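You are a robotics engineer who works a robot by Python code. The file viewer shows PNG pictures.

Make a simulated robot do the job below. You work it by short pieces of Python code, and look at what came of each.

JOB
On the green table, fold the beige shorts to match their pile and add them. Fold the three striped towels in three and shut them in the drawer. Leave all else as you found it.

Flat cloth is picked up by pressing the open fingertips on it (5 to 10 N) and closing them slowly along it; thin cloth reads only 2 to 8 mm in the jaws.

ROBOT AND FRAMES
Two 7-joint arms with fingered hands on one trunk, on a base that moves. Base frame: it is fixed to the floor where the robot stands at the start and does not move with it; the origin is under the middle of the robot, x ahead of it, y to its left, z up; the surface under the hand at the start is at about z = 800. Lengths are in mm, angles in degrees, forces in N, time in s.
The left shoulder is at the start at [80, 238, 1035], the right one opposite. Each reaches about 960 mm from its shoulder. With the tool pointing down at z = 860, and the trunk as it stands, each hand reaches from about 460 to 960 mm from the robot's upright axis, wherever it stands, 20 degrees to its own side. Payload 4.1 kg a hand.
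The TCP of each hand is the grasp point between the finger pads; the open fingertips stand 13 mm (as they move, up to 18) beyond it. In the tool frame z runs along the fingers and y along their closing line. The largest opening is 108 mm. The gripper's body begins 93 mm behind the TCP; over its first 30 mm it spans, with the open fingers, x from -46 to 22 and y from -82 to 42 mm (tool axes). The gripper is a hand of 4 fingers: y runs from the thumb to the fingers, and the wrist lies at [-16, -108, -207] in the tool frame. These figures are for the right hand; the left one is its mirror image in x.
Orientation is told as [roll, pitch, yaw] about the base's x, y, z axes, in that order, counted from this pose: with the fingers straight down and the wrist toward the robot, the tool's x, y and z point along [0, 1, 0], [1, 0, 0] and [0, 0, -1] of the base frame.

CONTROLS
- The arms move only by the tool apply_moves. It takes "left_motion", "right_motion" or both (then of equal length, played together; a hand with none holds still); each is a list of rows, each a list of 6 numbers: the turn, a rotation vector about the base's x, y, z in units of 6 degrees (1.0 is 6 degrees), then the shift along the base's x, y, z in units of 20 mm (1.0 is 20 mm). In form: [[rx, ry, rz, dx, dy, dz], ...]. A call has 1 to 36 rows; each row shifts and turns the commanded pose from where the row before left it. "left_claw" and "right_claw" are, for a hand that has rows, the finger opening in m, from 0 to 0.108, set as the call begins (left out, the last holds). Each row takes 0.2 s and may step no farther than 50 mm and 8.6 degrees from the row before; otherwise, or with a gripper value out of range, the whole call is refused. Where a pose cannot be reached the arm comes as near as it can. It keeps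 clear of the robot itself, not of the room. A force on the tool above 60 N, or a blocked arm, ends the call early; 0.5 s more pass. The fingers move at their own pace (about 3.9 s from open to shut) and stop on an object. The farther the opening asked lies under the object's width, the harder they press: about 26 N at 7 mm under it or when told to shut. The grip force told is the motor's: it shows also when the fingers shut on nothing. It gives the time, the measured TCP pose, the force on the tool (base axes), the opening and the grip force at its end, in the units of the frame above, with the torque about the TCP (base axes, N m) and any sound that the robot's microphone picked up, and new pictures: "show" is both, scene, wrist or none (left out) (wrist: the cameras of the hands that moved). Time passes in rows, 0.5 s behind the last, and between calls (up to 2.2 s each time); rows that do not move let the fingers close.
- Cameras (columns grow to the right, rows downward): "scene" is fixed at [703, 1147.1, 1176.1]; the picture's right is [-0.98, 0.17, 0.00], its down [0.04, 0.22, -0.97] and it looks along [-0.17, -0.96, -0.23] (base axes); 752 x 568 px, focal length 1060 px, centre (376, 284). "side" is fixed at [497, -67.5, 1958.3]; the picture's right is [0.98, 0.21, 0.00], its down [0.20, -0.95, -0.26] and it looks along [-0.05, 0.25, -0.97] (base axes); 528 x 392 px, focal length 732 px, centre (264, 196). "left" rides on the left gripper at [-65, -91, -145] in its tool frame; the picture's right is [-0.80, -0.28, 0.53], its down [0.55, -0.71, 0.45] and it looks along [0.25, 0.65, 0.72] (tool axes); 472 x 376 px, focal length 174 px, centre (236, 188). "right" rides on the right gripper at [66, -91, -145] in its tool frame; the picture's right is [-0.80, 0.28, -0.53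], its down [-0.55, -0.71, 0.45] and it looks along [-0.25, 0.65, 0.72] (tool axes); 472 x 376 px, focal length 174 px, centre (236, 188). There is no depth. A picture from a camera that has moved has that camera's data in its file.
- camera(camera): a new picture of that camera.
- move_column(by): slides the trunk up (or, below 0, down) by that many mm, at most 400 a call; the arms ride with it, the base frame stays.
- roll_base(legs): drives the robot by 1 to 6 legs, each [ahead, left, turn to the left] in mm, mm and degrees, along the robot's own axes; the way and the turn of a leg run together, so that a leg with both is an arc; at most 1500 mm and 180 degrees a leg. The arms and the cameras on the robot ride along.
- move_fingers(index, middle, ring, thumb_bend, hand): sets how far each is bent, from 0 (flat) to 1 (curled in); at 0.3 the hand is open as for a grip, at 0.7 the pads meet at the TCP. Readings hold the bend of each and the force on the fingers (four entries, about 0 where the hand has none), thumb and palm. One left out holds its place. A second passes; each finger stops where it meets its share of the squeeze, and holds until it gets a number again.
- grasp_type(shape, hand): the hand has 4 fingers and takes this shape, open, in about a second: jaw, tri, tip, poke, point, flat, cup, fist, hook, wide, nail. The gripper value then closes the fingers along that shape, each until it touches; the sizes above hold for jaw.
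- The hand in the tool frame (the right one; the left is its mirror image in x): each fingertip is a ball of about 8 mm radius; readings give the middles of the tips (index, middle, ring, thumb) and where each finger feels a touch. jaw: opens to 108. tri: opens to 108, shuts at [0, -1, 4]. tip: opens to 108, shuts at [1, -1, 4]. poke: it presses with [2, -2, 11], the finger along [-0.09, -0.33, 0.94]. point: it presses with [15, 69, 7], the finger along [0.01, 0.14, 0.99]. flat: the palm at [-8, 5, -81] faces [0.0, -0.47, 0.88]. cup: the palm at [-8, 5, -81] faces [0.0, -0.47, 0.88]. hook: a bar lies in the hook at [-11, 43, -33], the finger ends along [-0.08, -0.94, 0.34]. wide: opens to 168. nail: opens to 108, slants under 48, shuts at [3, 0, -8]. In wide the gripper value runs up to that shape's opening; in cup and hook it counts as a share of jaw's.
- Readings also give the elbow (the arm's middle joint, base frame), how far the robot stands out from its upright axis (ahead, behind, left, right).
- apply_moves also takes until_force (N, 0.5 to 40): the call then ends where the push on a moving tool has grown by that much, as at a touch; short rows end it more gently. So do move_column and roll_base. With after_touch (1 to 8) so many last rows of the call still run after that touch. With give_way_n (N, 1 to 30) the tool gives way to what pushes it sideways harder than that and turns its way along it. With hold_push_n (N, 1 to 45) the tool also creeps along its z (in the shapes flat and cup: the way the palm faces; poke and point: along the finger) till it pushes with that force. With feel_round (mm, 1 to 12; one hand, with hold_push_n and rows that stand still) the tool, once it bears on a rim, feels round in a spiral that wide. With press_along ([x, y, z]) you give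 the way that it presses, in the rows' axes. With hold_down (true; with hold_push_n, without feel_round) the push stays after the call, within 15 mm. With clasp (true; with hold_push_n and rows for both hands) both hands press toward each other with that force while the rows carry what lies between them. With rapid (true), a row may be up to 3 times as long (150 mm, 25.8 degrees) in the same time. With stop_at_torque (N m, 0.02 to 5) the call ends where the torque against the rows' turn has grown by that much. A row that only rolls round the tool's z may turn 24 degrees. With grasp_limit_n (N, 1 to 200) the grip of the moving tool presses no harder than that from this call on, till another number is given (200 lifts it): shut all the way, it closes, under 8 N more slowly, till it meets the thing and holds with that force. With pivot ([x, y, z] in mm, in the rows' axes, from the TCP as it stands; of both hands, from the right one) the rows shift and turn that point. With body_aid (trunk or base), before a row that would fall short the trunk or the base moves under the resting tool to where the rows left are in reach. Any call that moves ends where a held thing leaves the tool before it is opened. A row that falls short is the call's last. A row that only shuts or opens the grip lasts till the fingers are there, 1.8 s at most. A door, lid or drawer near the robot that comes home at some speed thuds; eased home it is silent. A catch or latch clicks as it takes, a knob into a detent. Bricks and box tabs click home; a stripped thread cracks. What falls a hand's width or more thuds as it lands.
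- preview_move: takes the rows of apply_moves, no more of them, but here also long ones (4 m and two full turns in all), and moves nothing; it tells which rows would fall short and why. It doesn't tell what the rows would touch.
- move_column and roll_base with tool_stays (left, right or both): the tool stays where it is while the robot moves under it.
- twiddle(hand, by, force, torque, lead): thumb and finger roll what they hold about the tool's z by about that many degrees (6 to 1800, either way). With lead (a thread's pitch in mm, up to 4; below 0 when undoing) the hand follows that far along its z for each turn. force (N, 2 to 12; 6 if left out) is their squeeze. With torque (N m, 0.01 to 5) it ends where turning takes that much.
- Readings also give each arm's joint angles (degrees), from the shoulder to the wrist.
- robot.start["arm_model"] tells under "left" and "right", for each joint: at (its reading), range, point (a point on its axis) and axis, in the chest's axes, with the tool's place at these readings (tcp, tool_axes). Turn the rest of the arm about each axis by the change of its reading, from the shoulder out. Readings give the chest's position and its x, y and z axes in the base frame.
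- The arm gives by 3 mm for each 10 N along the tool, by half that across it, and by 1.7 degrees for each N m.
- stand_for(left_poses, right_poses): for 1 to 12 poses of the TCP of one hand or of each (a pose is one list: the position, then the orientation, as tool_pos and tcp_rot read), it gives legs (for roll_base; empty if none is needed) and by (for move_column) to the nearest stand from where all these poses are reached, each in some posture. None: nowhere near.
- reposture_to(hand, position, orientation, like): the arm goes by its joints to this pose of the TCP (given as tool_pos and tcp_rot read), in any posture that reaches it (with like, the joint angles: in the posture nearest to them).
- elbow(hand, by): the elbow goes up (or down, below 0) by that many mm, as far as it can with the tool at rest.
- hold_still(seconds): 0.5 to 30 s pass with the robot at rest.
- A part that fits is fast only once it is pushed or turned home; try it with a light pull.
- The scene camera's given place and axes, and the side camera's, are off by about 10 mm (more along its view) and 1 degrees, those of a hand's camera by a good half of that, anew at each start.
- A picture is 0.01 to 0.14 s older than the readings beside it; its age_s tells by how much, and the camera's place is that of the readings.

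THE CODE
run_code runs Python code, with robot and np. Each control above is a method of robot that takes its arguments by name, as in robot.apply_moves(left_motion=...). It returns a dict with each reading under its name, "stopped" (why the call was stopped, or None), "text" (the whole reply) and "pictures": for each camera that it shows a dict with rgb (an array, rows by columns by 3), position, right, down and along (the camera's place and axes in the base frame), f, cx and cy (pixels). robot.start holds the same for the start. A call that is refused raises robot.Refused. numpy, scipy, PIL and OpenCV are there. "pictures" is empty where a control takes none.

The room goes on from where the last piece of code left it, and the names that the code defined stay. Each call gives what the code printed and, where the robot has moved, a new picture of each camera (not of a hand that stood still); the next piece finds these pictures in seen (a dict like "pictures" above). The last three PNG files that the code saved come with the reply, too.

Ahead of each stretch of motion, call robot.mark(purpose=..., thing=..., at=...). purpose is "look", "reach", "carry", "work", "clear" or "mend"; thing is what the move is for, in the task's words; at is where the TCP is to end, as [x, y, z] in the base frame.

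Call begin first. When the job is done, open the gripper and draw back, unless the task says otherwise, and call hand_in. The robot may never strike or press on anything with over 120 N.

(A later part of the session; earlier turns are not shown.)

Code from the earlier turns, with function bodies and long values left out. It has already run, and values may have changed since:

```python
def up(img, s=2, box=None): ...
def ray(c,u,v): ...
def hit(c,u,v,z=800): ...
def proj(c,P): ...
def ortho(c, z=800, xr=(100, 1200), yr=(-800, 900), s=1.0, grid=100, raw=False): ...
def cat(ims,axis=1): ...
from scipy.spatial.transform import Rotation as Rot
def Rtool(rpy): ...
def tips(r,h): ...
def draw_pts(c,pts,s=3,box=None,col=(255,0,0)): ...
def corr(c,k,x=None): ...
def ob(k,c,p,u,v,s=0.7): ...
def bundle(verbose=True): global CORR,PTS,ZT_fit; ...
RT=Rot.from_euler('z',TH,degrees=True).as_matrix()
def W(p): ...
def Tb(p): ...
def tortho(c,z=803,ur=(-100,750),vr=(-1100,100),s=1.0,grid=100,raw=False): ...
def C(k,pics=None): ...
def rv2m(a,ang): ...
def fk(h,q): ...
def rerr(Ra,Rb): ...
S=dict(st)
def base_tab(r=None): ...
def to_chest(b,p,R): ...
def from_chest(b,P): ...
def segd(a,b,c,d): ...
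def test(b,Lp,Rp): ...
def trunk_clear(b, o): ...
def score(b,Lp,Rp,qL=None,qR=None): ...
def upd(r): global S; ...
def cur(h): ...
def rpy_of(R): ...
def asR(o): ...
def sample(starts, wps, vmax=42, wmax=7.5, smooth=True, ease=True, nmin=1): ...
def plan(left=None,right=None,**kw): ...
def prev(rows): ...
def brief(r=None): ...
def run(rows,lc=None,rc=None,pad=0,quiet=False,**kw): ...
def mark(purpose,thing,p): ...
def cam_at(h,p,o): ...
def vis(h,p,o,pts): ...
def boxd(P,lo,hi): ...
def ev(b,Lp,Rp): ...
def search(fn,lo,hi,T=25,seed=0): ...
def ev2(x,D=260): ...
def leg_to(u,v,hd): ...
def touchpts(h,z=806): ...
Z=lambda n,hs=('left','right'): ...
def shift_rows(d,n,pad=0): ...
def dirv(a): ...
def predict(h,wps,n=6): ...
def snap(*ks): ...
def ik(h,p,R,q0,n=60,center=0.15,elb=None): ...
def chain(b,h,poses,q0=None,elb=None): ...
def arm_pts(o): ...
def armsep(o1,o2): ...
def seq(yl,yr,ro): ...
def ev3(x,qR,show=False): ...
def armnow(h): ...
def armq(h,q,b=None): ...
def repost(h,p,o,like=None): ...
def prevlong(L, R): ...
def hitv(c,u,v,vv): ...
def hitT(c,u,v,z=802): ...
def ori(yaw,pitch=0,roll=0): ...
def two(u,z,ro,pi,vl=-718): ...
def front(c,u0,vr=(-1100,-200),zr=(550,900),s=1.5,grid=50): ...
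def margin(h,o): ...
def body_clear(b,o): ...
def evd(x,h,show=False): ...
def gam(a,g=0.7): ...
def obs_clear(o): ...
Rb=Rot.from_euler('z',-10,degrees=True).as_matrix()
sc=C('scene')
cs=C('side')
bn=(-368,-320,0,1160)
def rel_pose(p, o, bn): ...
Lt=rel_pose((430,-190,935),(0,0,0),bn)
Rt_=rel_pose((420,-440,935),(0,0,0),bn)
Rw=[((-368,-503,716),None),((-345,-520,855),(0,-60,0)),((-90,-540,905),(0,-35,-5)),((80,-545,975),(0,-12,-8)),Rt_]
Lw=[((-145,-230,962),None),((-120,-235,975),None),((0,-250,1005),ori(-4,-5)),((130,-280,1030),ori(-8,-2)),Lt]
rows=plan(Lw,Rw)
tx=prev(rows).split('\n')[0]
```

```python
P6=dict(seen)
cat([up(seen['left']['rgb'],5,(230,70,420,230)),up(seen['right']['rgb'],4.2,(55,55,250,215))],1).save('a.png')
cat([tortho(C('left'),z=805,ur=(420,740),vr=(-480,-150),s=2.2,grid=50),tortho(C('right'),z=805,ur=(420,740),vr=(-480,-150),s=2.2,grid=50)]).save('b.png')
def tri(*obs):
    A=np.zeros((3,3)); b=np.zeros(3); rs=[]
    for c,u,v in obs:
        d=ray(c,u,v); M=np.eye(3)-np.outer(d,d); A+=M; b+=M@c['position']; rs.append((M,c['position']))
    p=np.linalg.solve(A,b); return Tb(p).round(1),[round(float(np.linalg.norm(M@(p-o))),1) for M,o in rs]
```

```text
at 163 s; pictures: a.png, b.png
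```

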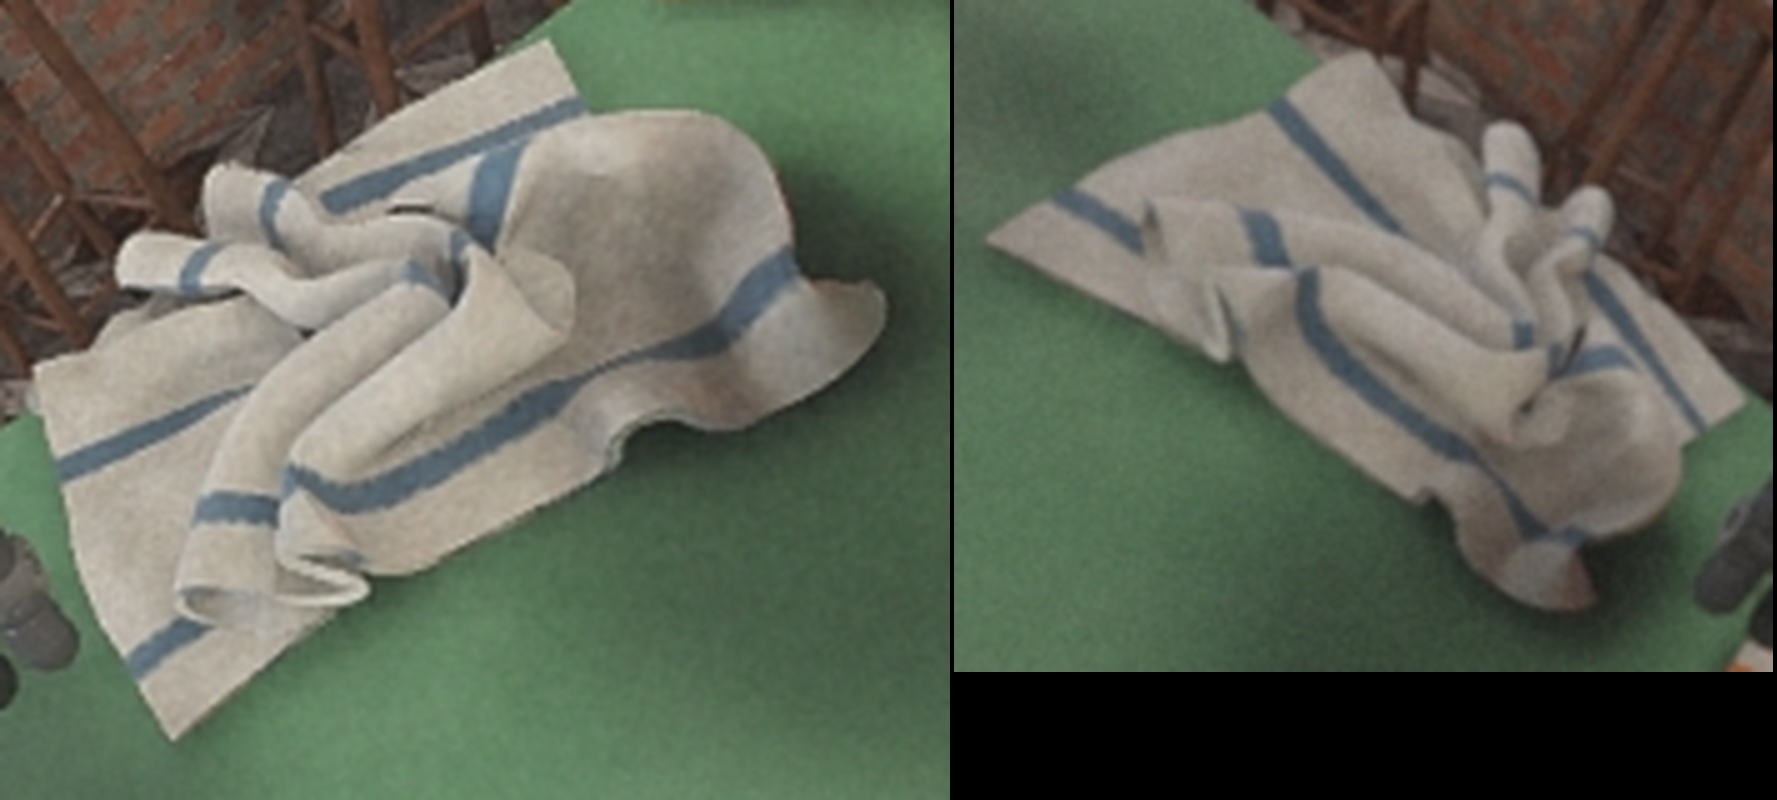

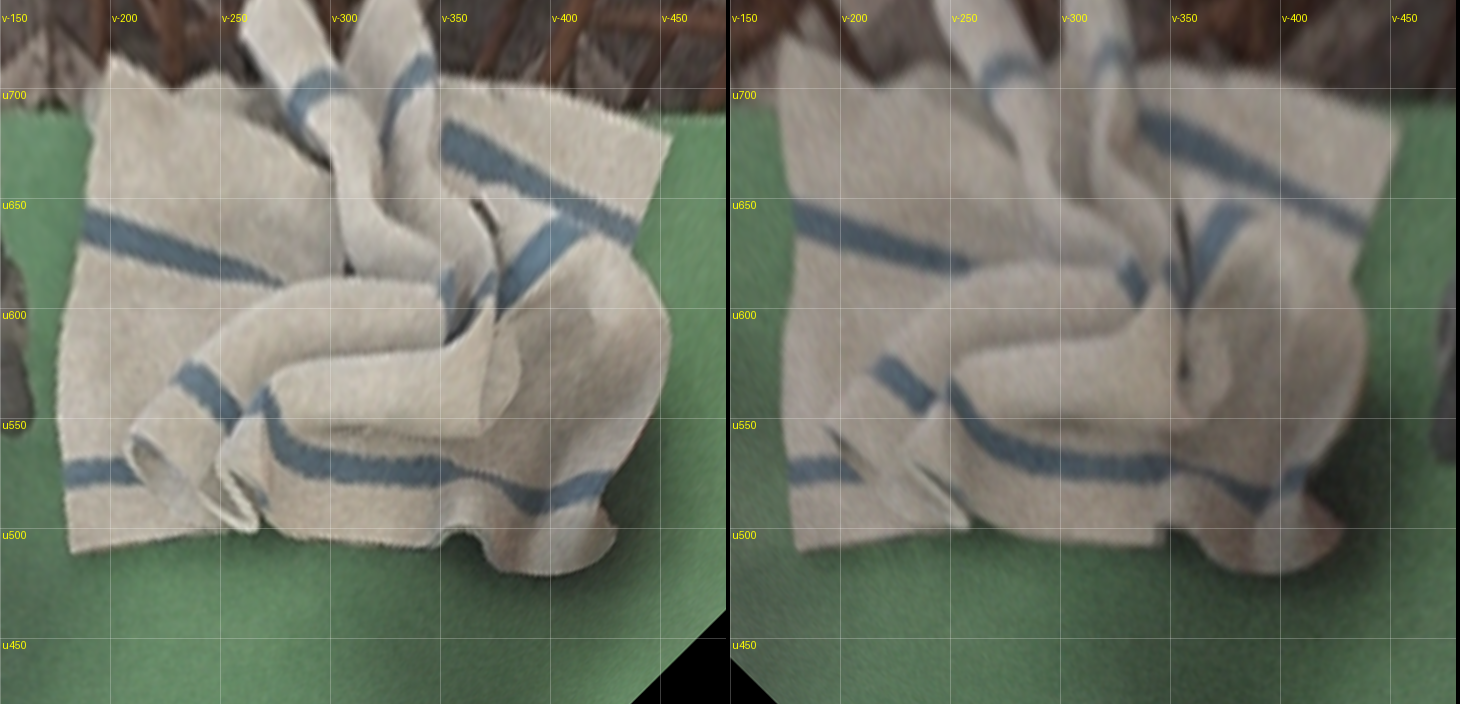

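```python
L_,R_,Sc,Sd=C('left'),C('right'),C('scene'),C('side')
print('tube tip',tri((L_,266,189.6),(R_,101.7,102.6),(Sc,29,406)))
print('tube lip',tri((L_,303.5,188.5),(R_,119.5,140.5)))
print('corner',tri((L_,264.8,218),(R_,63,112),(Sc,51.5,447)))
print('stripe on tube',tri((L_,270,171),(R_,125,105)))
print('far right',tri((L_,339.8,78),(R_,243.5,150.5)))
print('far left tip',tri((L_,237,143),(R_,153,67.5)))
print('near right curl',tri((L_,406.5,129),(R_,207,198.5)))
```

```text
tube tip (array([ 520.6, -213.8,  834.3]), [2.0, 1.2, 0.8])
tube lip (array([ 490. , -265.4,  821.1]), [0.6, 0.6])
corner (array([ 488.4, -183. ,  807.1]), [0.9, 0.7, 0.3])
stripe on tube (array([ 541.6, -236.5,  840.1]), [1.1, 1.1])
far right (array([ 671.8, -452.6,  810. ]), [1.2, 1.2])
far left tip (array([ 653.9, -209.5,  850.1]), [0.3, 0.3])
near right curl (array([ 493.3, -427.3,  808.8]), [1.5, 1.5])
at 163 s; pictures: none, as the robot has not moved
```

```python
mark('reach','white towel, near-left corner',(519,-192,817))
r=upd(robot.roll_base(legs=[leg_to(-355,-322,-13)],tool_stays='both'))
Lw=[((505,-190,870),(0,0,6)),((519,-192,826),(0,0,8))]
rows=plan(Lw,vmax=25); tx=prev(rows).split('\n')[0]; print(tx); ol=predict('left',Lw)
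if 'short' not in tx and min(obs_clear(o) for o in ol)>90:
    r=run(rows,lc=36,quiet=True)
    r=run(Z(7,('left',)),hold_push_n=7)
    N=snap('left'); up(N['left']['rgb'],5,(190,130,330,290)).save('a.png')
```

```text
every row is in reach
left (505, -190, 870) err 0 elbow [ 99. -79. 951.] wrist [ 396. -185. 1077.] obs 157 q [ 47.  23. -14.  73.  11. -83.  37.]
left (519, -192, 826) err 0 elbow [ 98. -87. 948.] wrist [ 410. -191. 1033.] obs 165 q [ 47.  21. -17.  65.  10. -76.  40.]
t=170.0 stop=None
 left: p=[519.6, -192.3, 819.0] rpy=[0.1, 0.0, 8.0] F=[0.4, -2.0, 2.8] w=35.8 gf=0.0 ff=[0.1, 0.1, 0.0, 0.1, 0.0, 0.0] elb=[92.0, -96.0, 941.0] q=[47, 20, -14, 65, 7, -76, 38]
 right: p=[412.3, -438.9, 937.3] rpy=[0.2, 0.0, -0.1] F=[-0.7, -0.1, 0.9] w=39.4 gf=0.1 ff=[0.0, 0.0, 0.0, 0.0, 0.0, 0.0] elb=[21.0, -576.0, 991.0] q=[61, 1, -28, 73, 15, -88, 34]
 base=[-352.2, -321.3, -12.5, 1159.3]
 left_mean force: [0.48, -2.51, 2.83]
 right_mean force: [-0.62, 0.18, 0.95]
 left joints allow a turn about the tool's z of: [70.0, -60.0]
 stops so far: 1
at 170 s; pictures: scene, left, side, a.png
```

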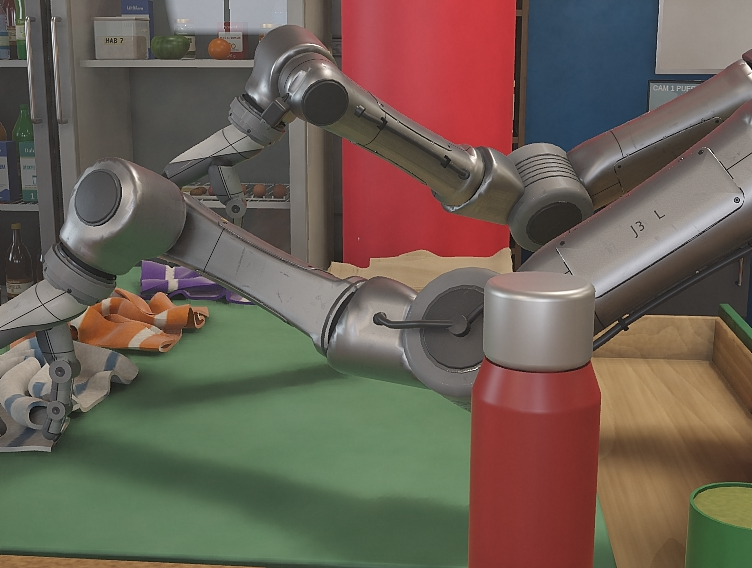

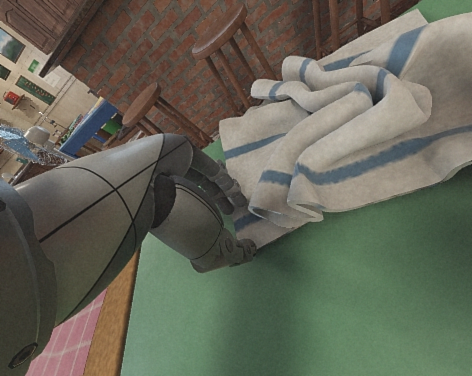

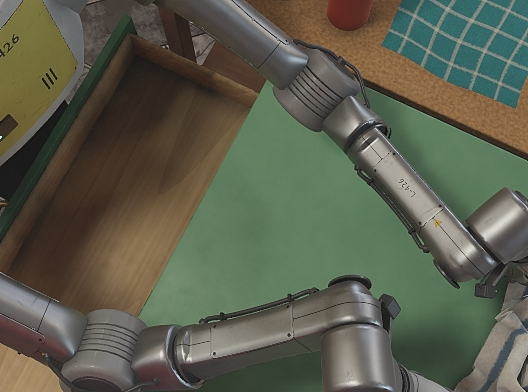

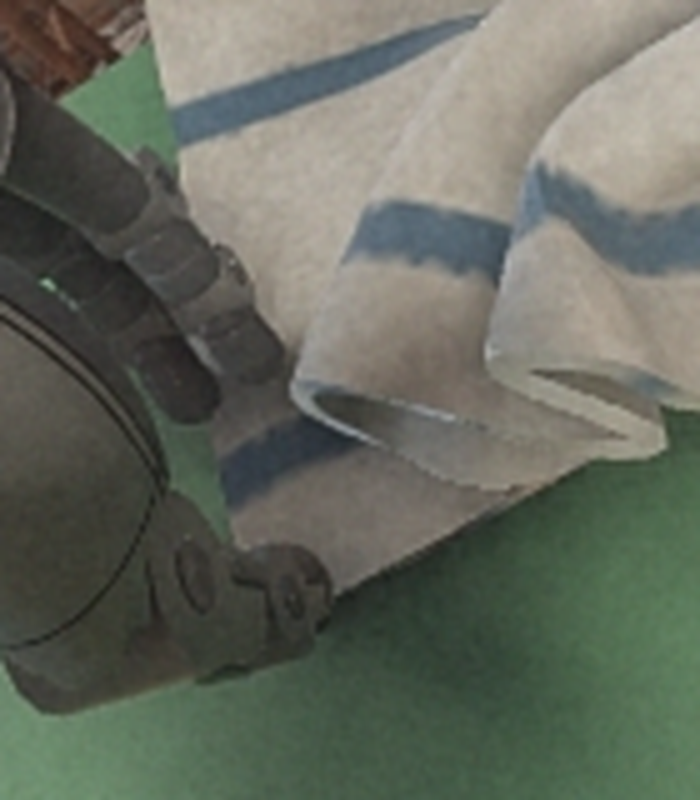

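```python
def press(hs,F=7,maxc=4):
    for i in range(maxc):
        r=run(Z(4,hs),hold_push_n=F,quiet=True)
        fz=[S[h+'_wrist_force'][2] for h in hs]; print('press',[round(cur(h)[0][2],1) for h in hs],fz)
        if min(fz)>F-2: break
press(('left',))
mark('work','pinch the white towel',(519,-192,817))
r=run(Z(10,('left',)),lc=0,hold_push_n=7)
mark('work','lift the white towel by its corner to shake it out',(330,-260,1350))
r=run(plan([((495,-195,920),None)],vmax=22))
```

```text
press [np.float64(815.8)] [4.2]
press [np.float64(815.4)] [6.7]
t=176.4 stop=None
 left: p=[519.4, -192.8, 815.9] rpy=[0.1, -0.1, 8.0] F=[1.5, -2.0, 7.0] w=0.0 gf=25.8 ff=[0.1, 0.0, 0.0, 0.0, 0.0, 0.1] elb=[92.0, -96.0, 940.0] q=[47, 20, -14, 65, 7, -76, 38]
 right: p=[412.0, -438.9, 937.6] rpy=[0.2, -0.1, -0.1] F=[-0.6, 0.0, 1.0] w=39.4 gf=0.0 ff=[0.0, 0.1, 0.1, 0.0, 0.0, 0.1] elb=[21.0, -576.0, 991.0] q=[61, 1, -28, 72, 15, -88, 34]
 base=[-352.2, -321.3, -12.5, 1159.3]
 left_mean force: [0.99, -1.7, 7.18]
 right_mean force: [-0.65, 0.18, 0.91]
 left joints allow a turn about the tool's z of: [70.0, -60.0]
 stops so far: 1
t=178.1 stop=None
 left: p=[494.7, -194.6, 917.8] rpy=[0.1, 0.0, 8.1] F=[0.7, -0.8, -1.9] w=0.0 gf=25.8 ff=[0.1, 0.0, 0.0, 0.1, 0.0, 0.0] elb=[105.0, -93.0, 959.0] q=[50, 21, -11, 78, 8, -92, 36]
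 right: p=[412.4, -438.9, 937.3] rpy=[0.2, 0.0, -0.1] F=[0.3, -0.0, 1.0] w=39.4 gf=0.0 ff=[0.1, 0.1, 0.0, 0.0, 0.0, 0.0] elb=[21.0, -576.0, 991.0] q=[61, 1, -28, 73, 15, -88, 34]
 base=[-352.2, -321.3, -12.5, 1159.3]
 left joints allow a turn about the tool's z of: [90.0, -80.0]
 stops so far: 1
at 178 s; pictures: scene, left, side
```

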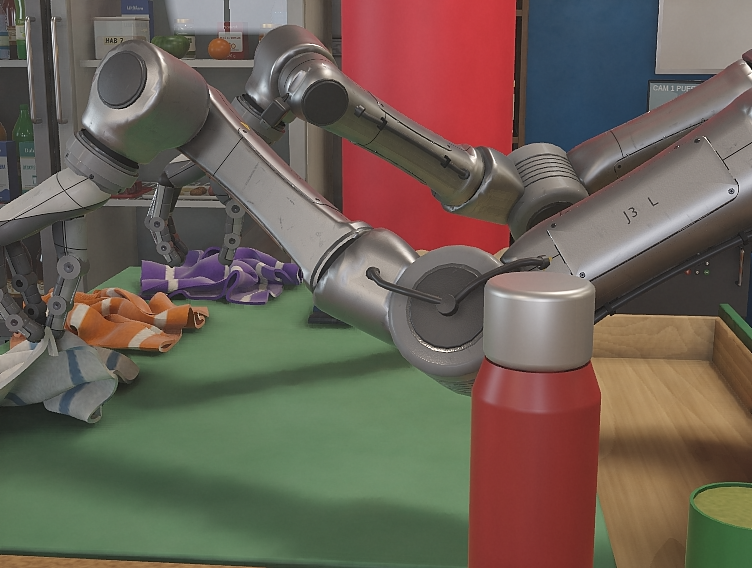

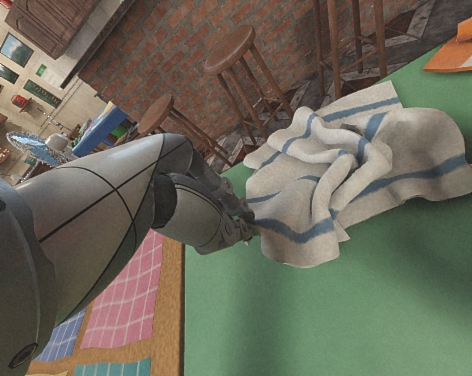

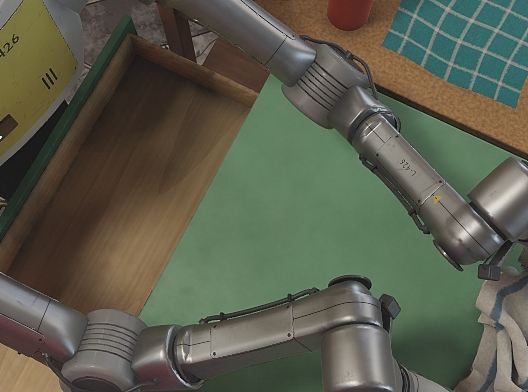

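```python
Lw=[((420,-215,1010),(0,0,0)),((330,-235,1080),(0,0,-10))]
Rw=[((330,-500,930),(0,0,10)),((200,-560,900),(20,-15,10))]
tx=prevlong(Lw,Rw); print(tx); o=predict('right',Rw); ol=predict('left',Lw)
if 'short' not in tx and min(obs_clear(a) for a in o+ol)>90:
    r=run(plan(Lw,Rw,vmax=25),rc=60,quiet=True)
    r=upd(robot.move_column(by=225)); 
    r=upd(robot.hold_still(seconds=1)); brief(r)
```

```text
every row is in reach
right (330, -500, 930) err 0 elbow [ -22. -663.  942.] wrist [ 226. -535. 1137.] obs 418 q [ 50.  13. -29.  97.  26. -94.  28.]
right (200, -560, 900) err 0 elbow [-196. -744.  845.] wrist [  64. -671. 1055.] obs 385 q [ 21.  25. -17. 127.  38. -77.  27.]
left (420, -215, 1010) err 0 elbow [111. -82. 969.] wrist [ 312. -199. 1217.] obs 161 q [  50.   23.  -10.   97.   15. -109.   34.]
left (330, -235, 1080) err 0 elbow [ 124.   25. 1050.] wrist [ 226. -200. 1287.] obs 65 q [  55.   43.  -23.  119.   46. -112.   54.]
at 178 s; pictures: scene, side
```

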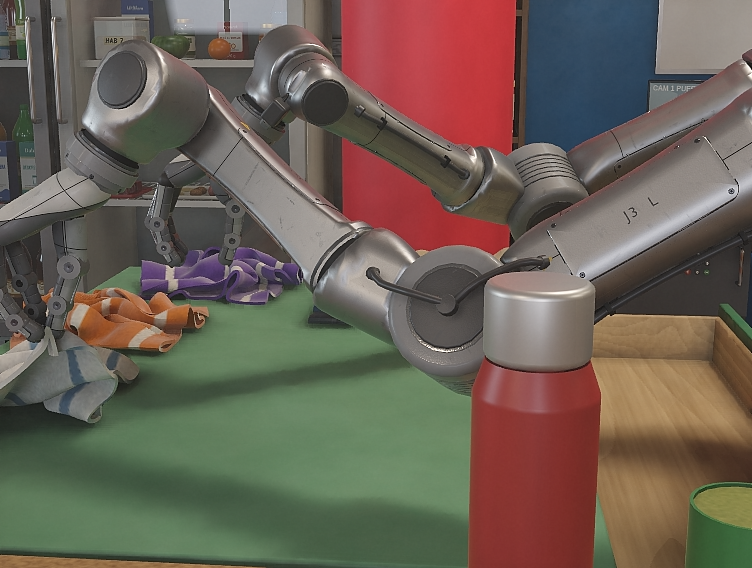

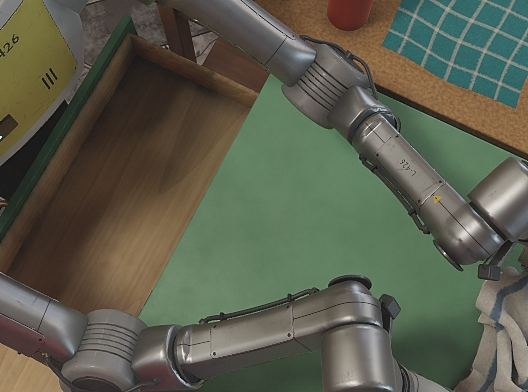

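```python
r=upd(robot.move_column(by=255))
Lw=[((420,-215,1250),(0,0,0)),((330,-250,1310),(0,0,-10))]
Rw=[((330,-520,1150),(10,0,10)),((220,-560,1060),(30,-10,0))]
tx=prevlong(Lw,Rw); print(tx); o=predict('right',Rw); ol=predict('left',Lw)
if 'short' not in tx and min(obs_clear(a) for a in o+ol)>90:
    r=run(plan(Lw,Rw,vmax=22),rc=60,pad=4)
```

```text
every row is in reach
right (330, -520, 1150) err 0 elbow [ -46. -676. 1174.] wrist [ 232. -590. 1351.] obs 416 q [ 45.  14. -24.  95.  32. -88.  25.]
right (220, -560, 1060) err 0 elbow [-227. -703. 1070.] wrist [  84. -678. 1210.] obs 374 q [ 15.  19. -17. 115.  35. -67.  28.]
left (420, -215, 1250) err 0 elbow [ 106.  -77. 1216.] wrist [ 312. -199. 1457.] obs 232 q [  49.   23.  -11.   97.   15. -107.   34.]
left (330, -250, 1310) err 0 elbow [ 121.    4. 1277.] wrist [ 226. -215. 1517.] obs 246 q [  53.   39.  -23.  118.   41. -113.   53.]
t=187.1 stop=None
 left: p=[328.6, -249.5, 1311.4] rpy=[0.1, -0.2, -10.0] F=[0.0, -2.7, 1.4] w=0.0 gf=25.8 ff=[0.0, 0.0, 0.1, 0.0, 0.0, 0.0] elb=[119.0, -8.0, 1267.0] q=[52, 37, -21, 119, 38, -116, 51]
 right: p=[219.1, -561.4, 1062.1] rpy=[29.8, -10.2, 0.0] F=[1.2, -0.4, 0.5] w=58.0 gf=0.1 ff=[0.0, 0.0, 0.1, 0.0, 0.0, 0.0] elb=[-232.0, -719.0, 1076.0] q=[15, 21, -19, 116, 35, -66, 30]
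 base=[-352.2, -321.3, -12.5, 1415.2]
 left_mean force: [-0.55, -2.48, 0.37]
 right_mean force: [0.94, -0.66, 0.56]
 left joints allow a turn about the tool's z of: [220.0, -110.0]
 right joints allow a turn about the tool's z of: [80.0, -210.0]
 stops so far: 1
at 187 s; pictures: scene, right, left, side
```

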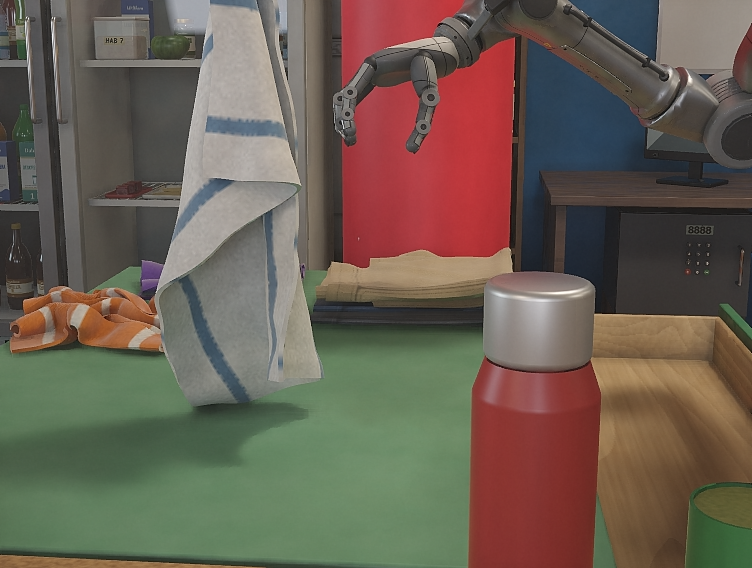

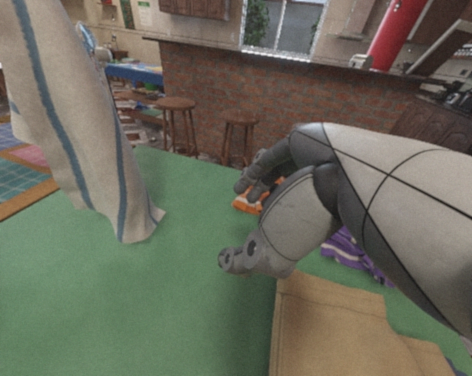

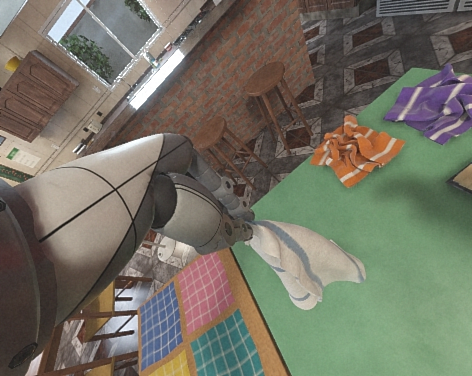

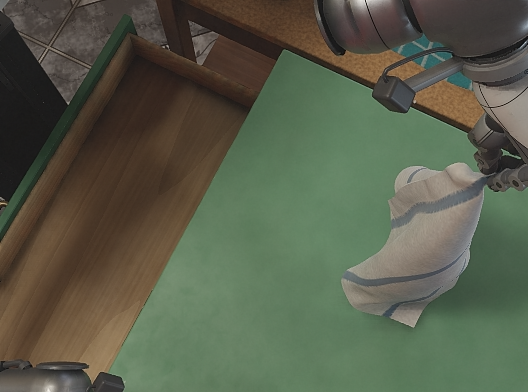

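```python
P7=dict(seen)
cat([up(seen['scene']['rgb'],2,(140,0,350,420)),up(seen['side']['rgb'],4,(330,140,528,340)),up(seen['right']['rgb'],3,(0,0,180,260))],1).save('a.png')
L_,R_,Sc,Sd=C('left'),C('right'),C('scene'),C('side')
print('F1',tri((Sc,300,185),(Sd,391,201)))
print('F2',tri((R_,165,212),(Sd,415,327)))
```

```text
F1 (array([ 263.4, -236.5, 1044.2]), [0.5, 0.5])
F2 (array([ 388.2, -330.7,  807.7]), [1.1, 1.1])
at 187 s; pictures: a.png
```

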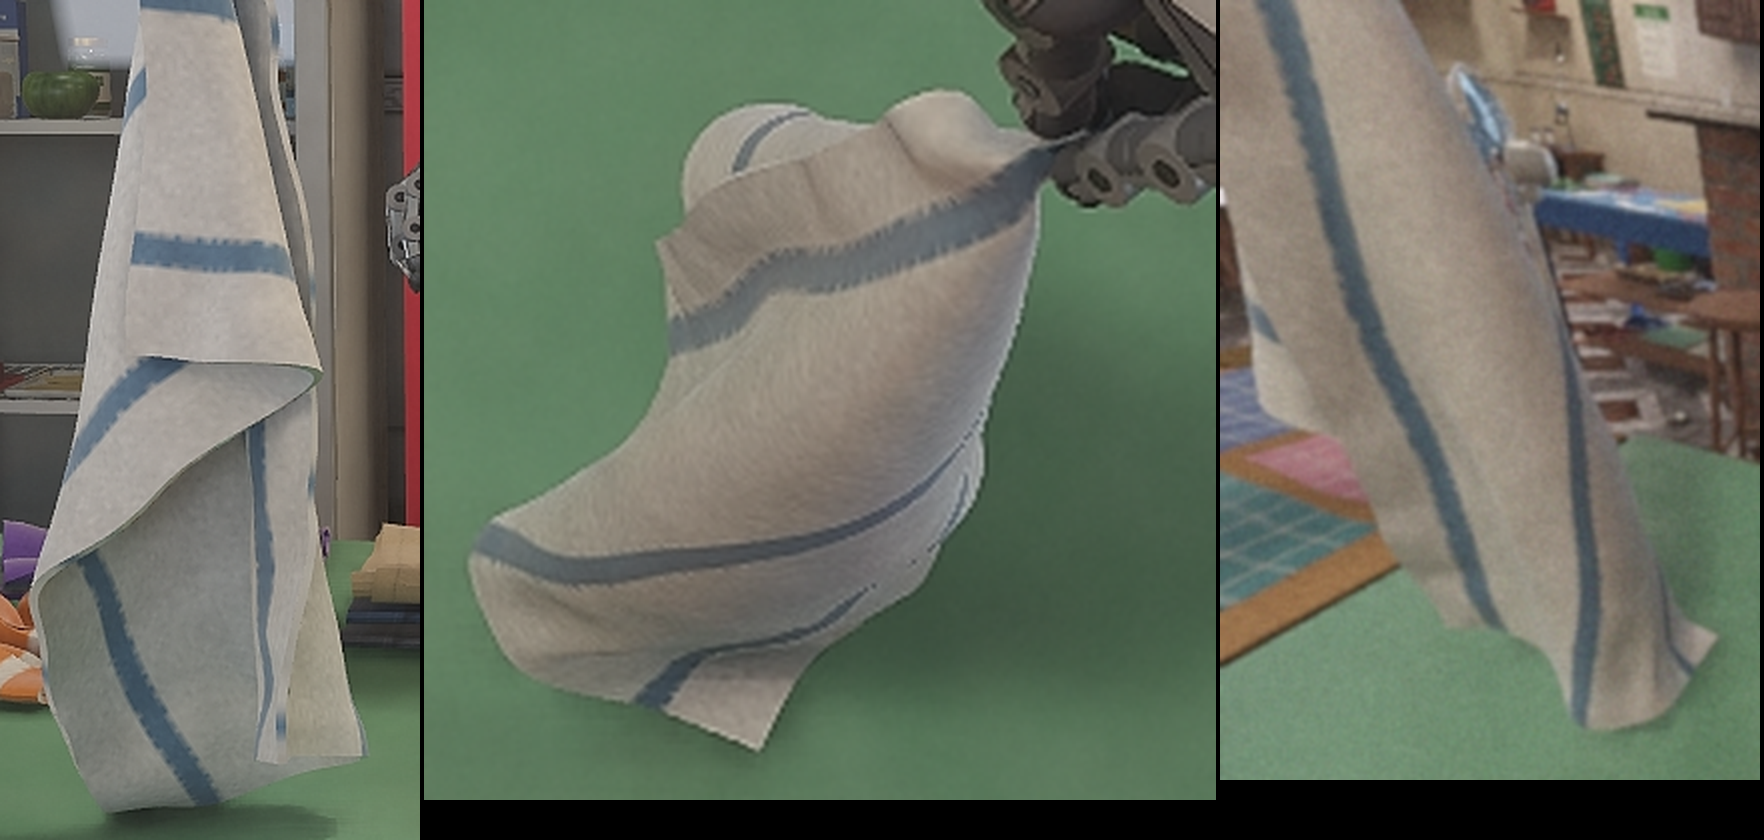

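```python
print('N2',tri((Sc,269,381),(Sd,391,201)))
Lw=[((320,-260,1335),(0,0,-50)),((300,-270,1340),(0,0,-95))]
Rw=[((250,-560,1060),(45,-5,0)),((290,-520,1075),(65,0,0))]
tx=prevlong(Lw,Rw); print(tx); o=predict('right',Rw); ol=predict('left',Lw)
if 'short' not in tx and min(obs_clear(a) for a in o+ol)>90:
    mark('work','turn the white towel to bring its next corner to the right hand',(300,-270,1340))
    r=run(plan(Lw,Rw,vmax=15,wmax=5),pad=5)
```

```text
N2 (array([ 278.1, -183.8,  876. ]), [7.1, 7.1])
every row is in reach
right (250, -560, 1060) err 0 elbow [-200. -732. 1093.] wrist [ 130. -718. 1185.] obs 327 q [ 20.  23. -15. 104.  55. -61.  29.]
right (290, -520, 1075) err 0 elbow [-159. -709. 1101.] wrist [ 182. -714. 1148.] obs 328 q [ 26.  18. -13.  91.  73. -57.  27.]
left (320, -260, 1335) err 0 elbow [ 115.   64. 1334.] wrist [ 263. -167. 1542.] obs 290 q [ 56.  51. -23. 115.  71. -92.  22.]
left (300, -270, 1340) err 0 elbow [ 127.   59. 1375.] wrist [ 326. -164. 1547.] obs 332 q [ 63.  53. -26. 101. 102. -91. -23.]
t=195.1 stop=None
 left: p=[300.8, -269.6, 1339.8] rpy=[-0.2, -0.1, -94.7] F=[0.8, 0.5, 2.2] w=0.0 gf=26.0 ff=[0.0, 0.0, 0.0, 0.0, 0.0, 0.0] elb=[130.0, 40.0, 1347.0] q=[60, 48, -19, 102, 98, -98, -21]
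 right: p=[290.3, -519.5, 1074.4] rpy=[65.1, 0.2, -0.1] F=[0.4, -1.9, 0.5] w=58.0 gf=0.1 ff=[0.1, 0.0, 0.1, 0.0, 0.0, 0.1] elb=[-162.0, -695.0, 1094.0] q=[25, 16, -10, 92, 70, -60, 27]
 base=[-352.2, -321.3, -12.5, 1414.3]
 left_mean force: [1.21, 0.18, 2.17]
 right_mean force: [-0.03, -2.16, 0.32]
 left joints allow a turn about the tool's z of: [140.0, -230.0]
 right joints allow a turn about the tool's z of: [150.0, -70.0]
 stops so far: 1
at 195 s; pictures: scene, right, left, side
```

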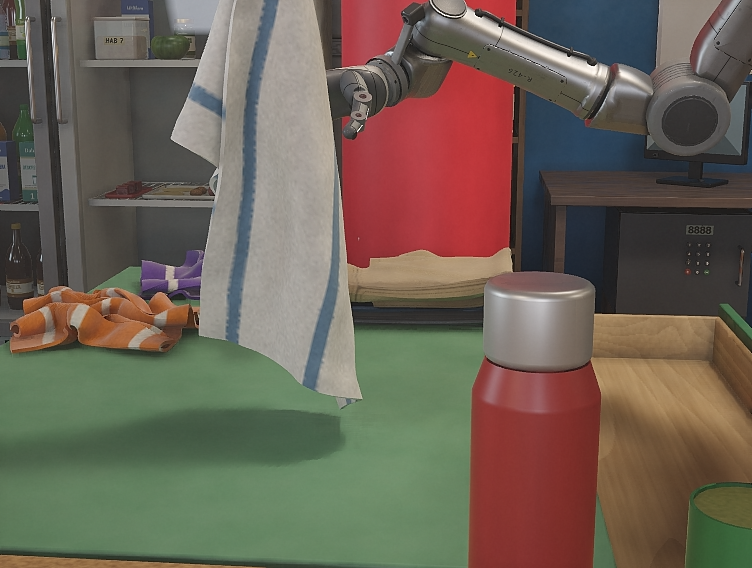

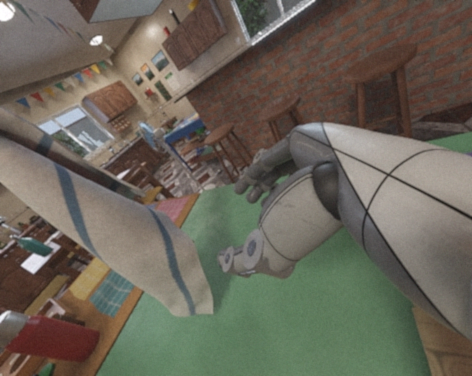

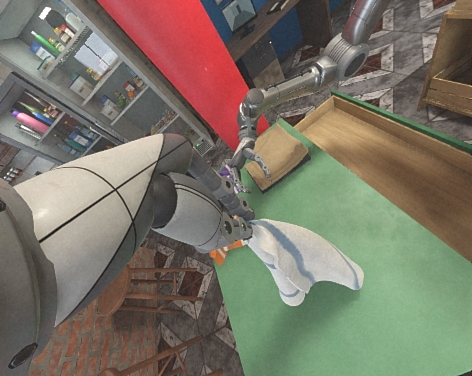

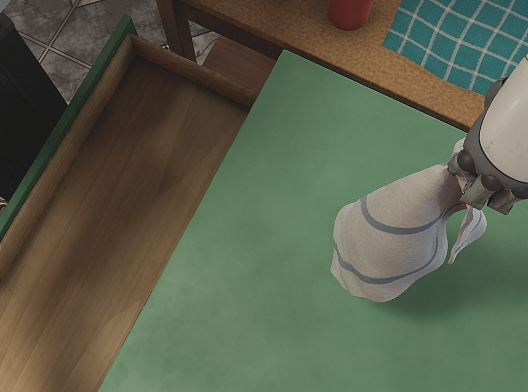

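```python
P8=dict(seen)
cat([up(seen['scene']['rgb'],3,(150,0,300,230)),up(seen['side']['rgb'],6,(410,170,510,290)),up(gam(seen['right']['rgb']),4,(0,90,200,260))],1).save('a.png')
```

```text
at 195 s; pictures: a.png
```

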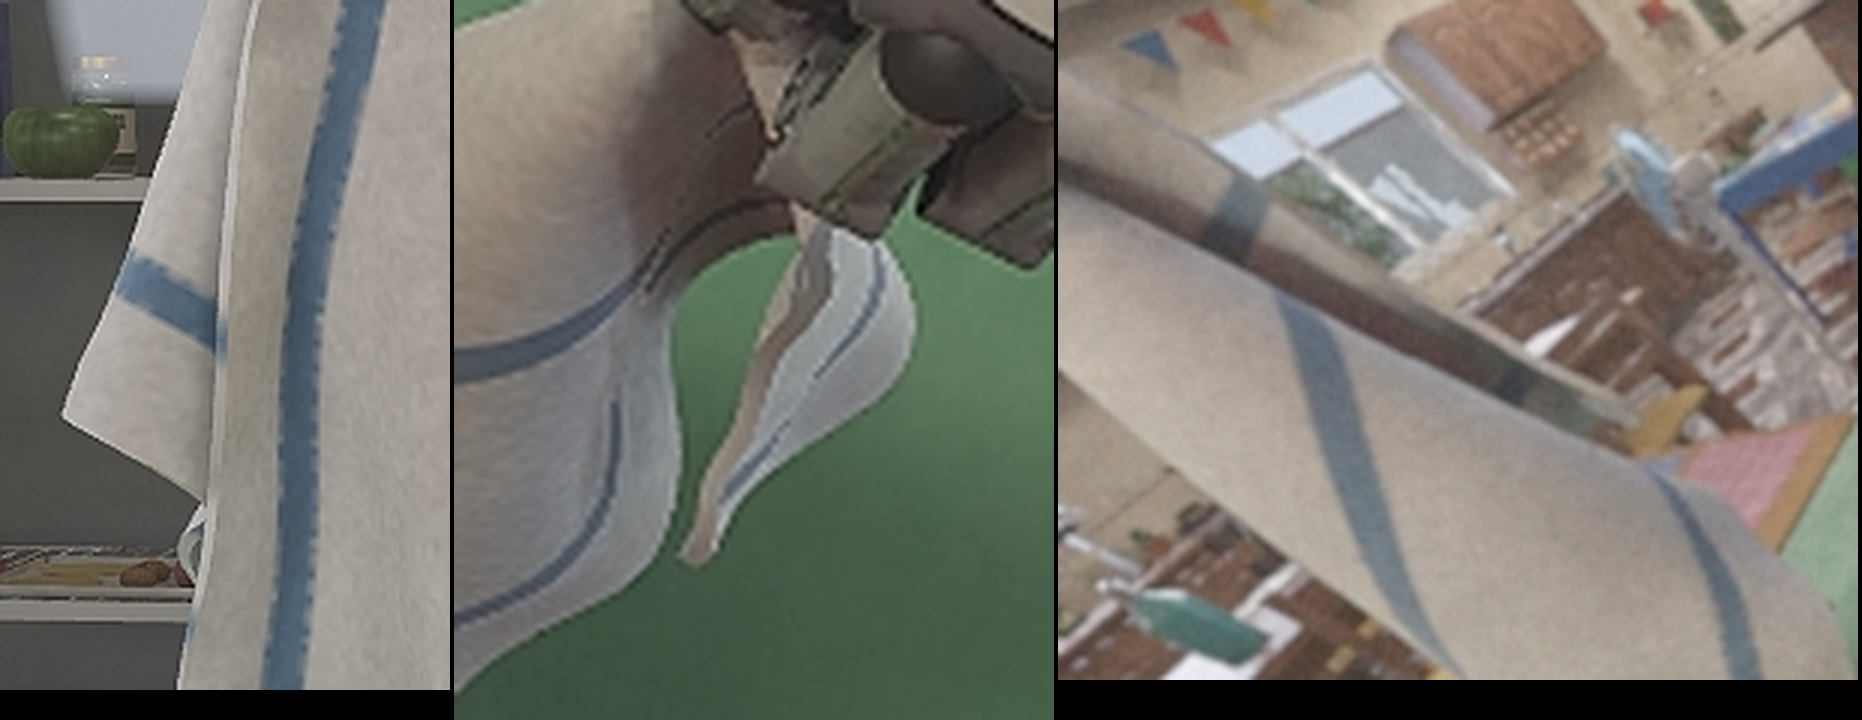

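```python
def moved_cam(c,p0,R0_,p1,R1_):
    # camera that saw a body at pose 0, expressed for the body at pose 1 (table-frame poses)
    A=RT@R1_@R0_.T@RT.T; d=dict(c)
    d['position']=W(p1)+A@(c['position']-W(p0))
    for k in('right','down','along'): d[k]=A@c[k]
    return d
p0=np.array([328.6,-249.5,1311.4]); Rh0=Rtool((0.1,-0.2,-10)); p1,Rh1=cur('left')
Sc7=moved_cam(C('scene',P7),p0,Rh0,p1,Rh1); Sd7=moved_cam(C('side',P7),p0,Rh0,p1,Rh1)
L_,R_,Sc,Sd=C('left'),C('right'),C('scene'),C('side')
A,e=tri((Sc7,300,185),(Sc,171,138)); print('A',A,e,'side',proj(Sd,W(A)).round(),'right',proj(R_,W(A)).round(),'left',proj(L_,W(A)).round(),'side7',proj(Sd7,W(A)).round())
B,e=tri((Sc7,202,178),(Sd,450,263)); print('B',B,e,'scene',proj(Sc,W(B)).round(),'right',proj(R_,W(B)).round())
print('B2',tri((Sd,450,263),(R_,143,195)))
print('N2',tri((Sc7,269,381),(Sc,200,333)))
cat([draw_pts(L_,W([A,B]),5,(220,190,380,330)),up(P7['scene']['rgb'],6,(190,110,320,230))]).save('a.png')
```

```text
A [ 366.9 -187.7 1084.7] [4.5, 4.5] side [490. 195. 896.] right [127. 199. 399.] left [299. 320. 320.] side7 [406. 154. 939.]
B [ 354.2 -282.6 1081.4] [4.3, 4.3] scene [213. 138. 997.] right [147. 198. 341.]
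B2 (array([ 352.7, -289.1, 1092.2]), [1.3, 1.3])
N2 (array([ 356.9, -221. ,  906. ]), [2.4, 2.4])
at 195 s; pictures: a.png
```

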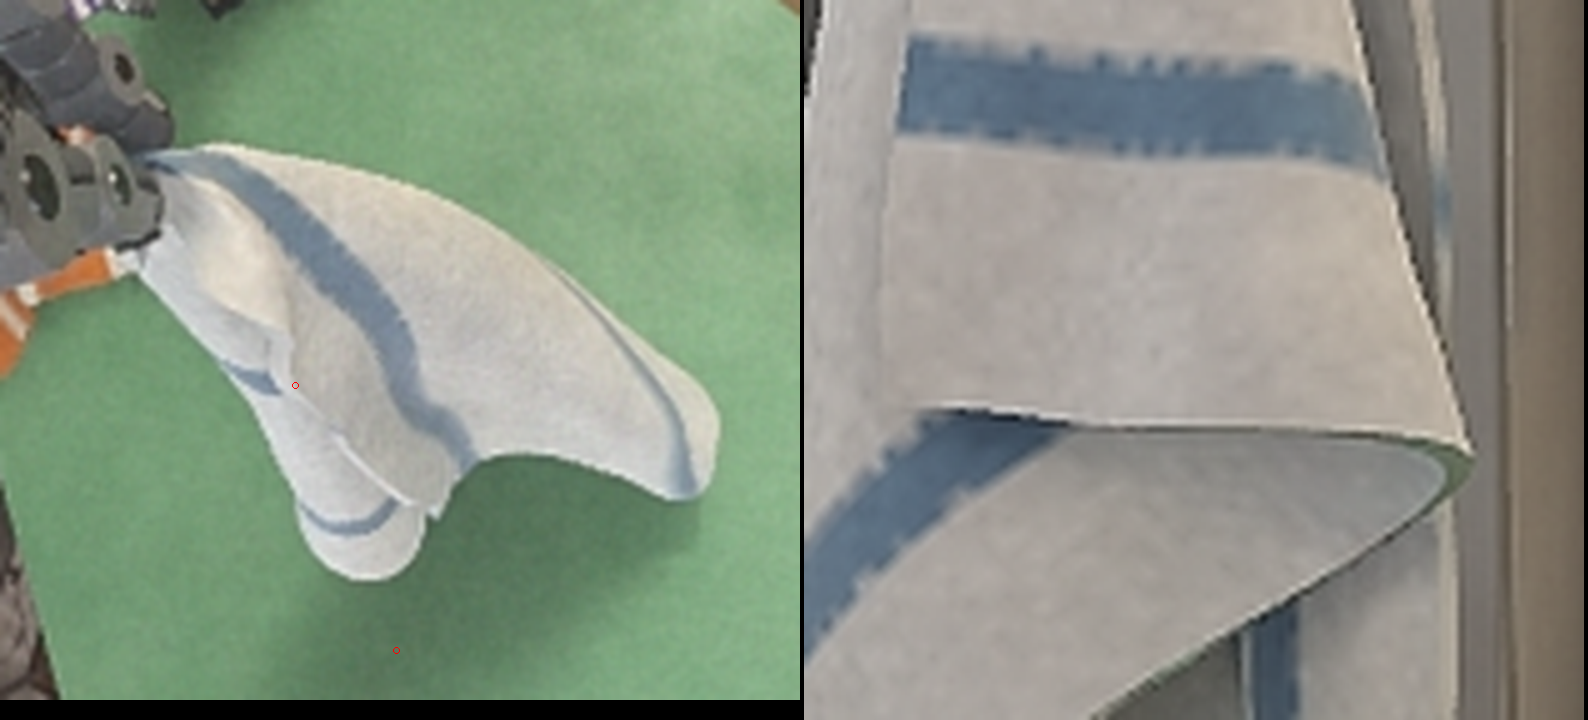

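```python
Rw=[((345,-420,1100),(78,0,2)),((363,-325,1107),(82,0,2))]
tx=prevlong(None,Rw); print(tx); o=predict('right',Rw); print([round(armsep(a,armnow('left'))) for a in o])
if 'short' not in tx:
    mark('reach','white towel, second corner of the short edge',(363,-268,1107))
    r=run(plan(right=Rw,vmax=25),rc=42,pad=2)
    N=snap('right','side','scene')
    t=tips(S,'right'); fut=t+RT@np.array([0,57,0])
    cat([draw_pts(N['right'],fut,5,(110,120,290,290)),draw_pts(N['side'],fut,6,(400,190,510,330))],1).save('a.png')
```

```text
every row is in reach
right (345, -420, 1100) err 0 elbow [ -99. -638. 1114.] wrist [ 244. -630. 1127.] obs 416 q [ 33.   7. -12.  77.  79. -53.  23.]
right (363, -325, 1107) err 0 elbow [ -77. -591. 1124.] wrist [ 262. -536. 1120.] obs 491 q [ 37.   1. -17.  71.  79. -44.  23.]
[457, 399]
t=198.4 stop=None
 left: p=[300.4, -268.8, 1340.2] rpy=[-0.3, -0.1, -95.2] F=[-0.2, -1.4, 2.1] w=0.0 gf=25.8 ff=[0.1, 0.0, 0.0, 0.0, 0.0, 0.0] elb=[130.0, 40.0, 1348.0] q=[60, 48, -19, 102, 98, -98, -21]
 right: p=[363.2, -324.1, 1106.7] rpy=[81.9, 0.2, 2.3] F=[0.5, -3.2, -0.3] w=43.0 gf=0.1 ff=[0.0, 0.0, 0.0, 0.0, 0.0, 0.0] elb=[-71.0, -635.0, 1137.0] q=[40, 8, -29, 74, 87, -36, 26]
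 base=[-352.2, -321.3, -12.5, 1414.3]
 left_mean force: [-0.6, -1.4, 2.16]
 right_mean force: [0.14, -2.81, -0.32]
 right joints allow a turn about the tool's z of: [100.0, -40.0]
 stops so far: 1
at 199 s; pictures: scene, right, side, a.png
```

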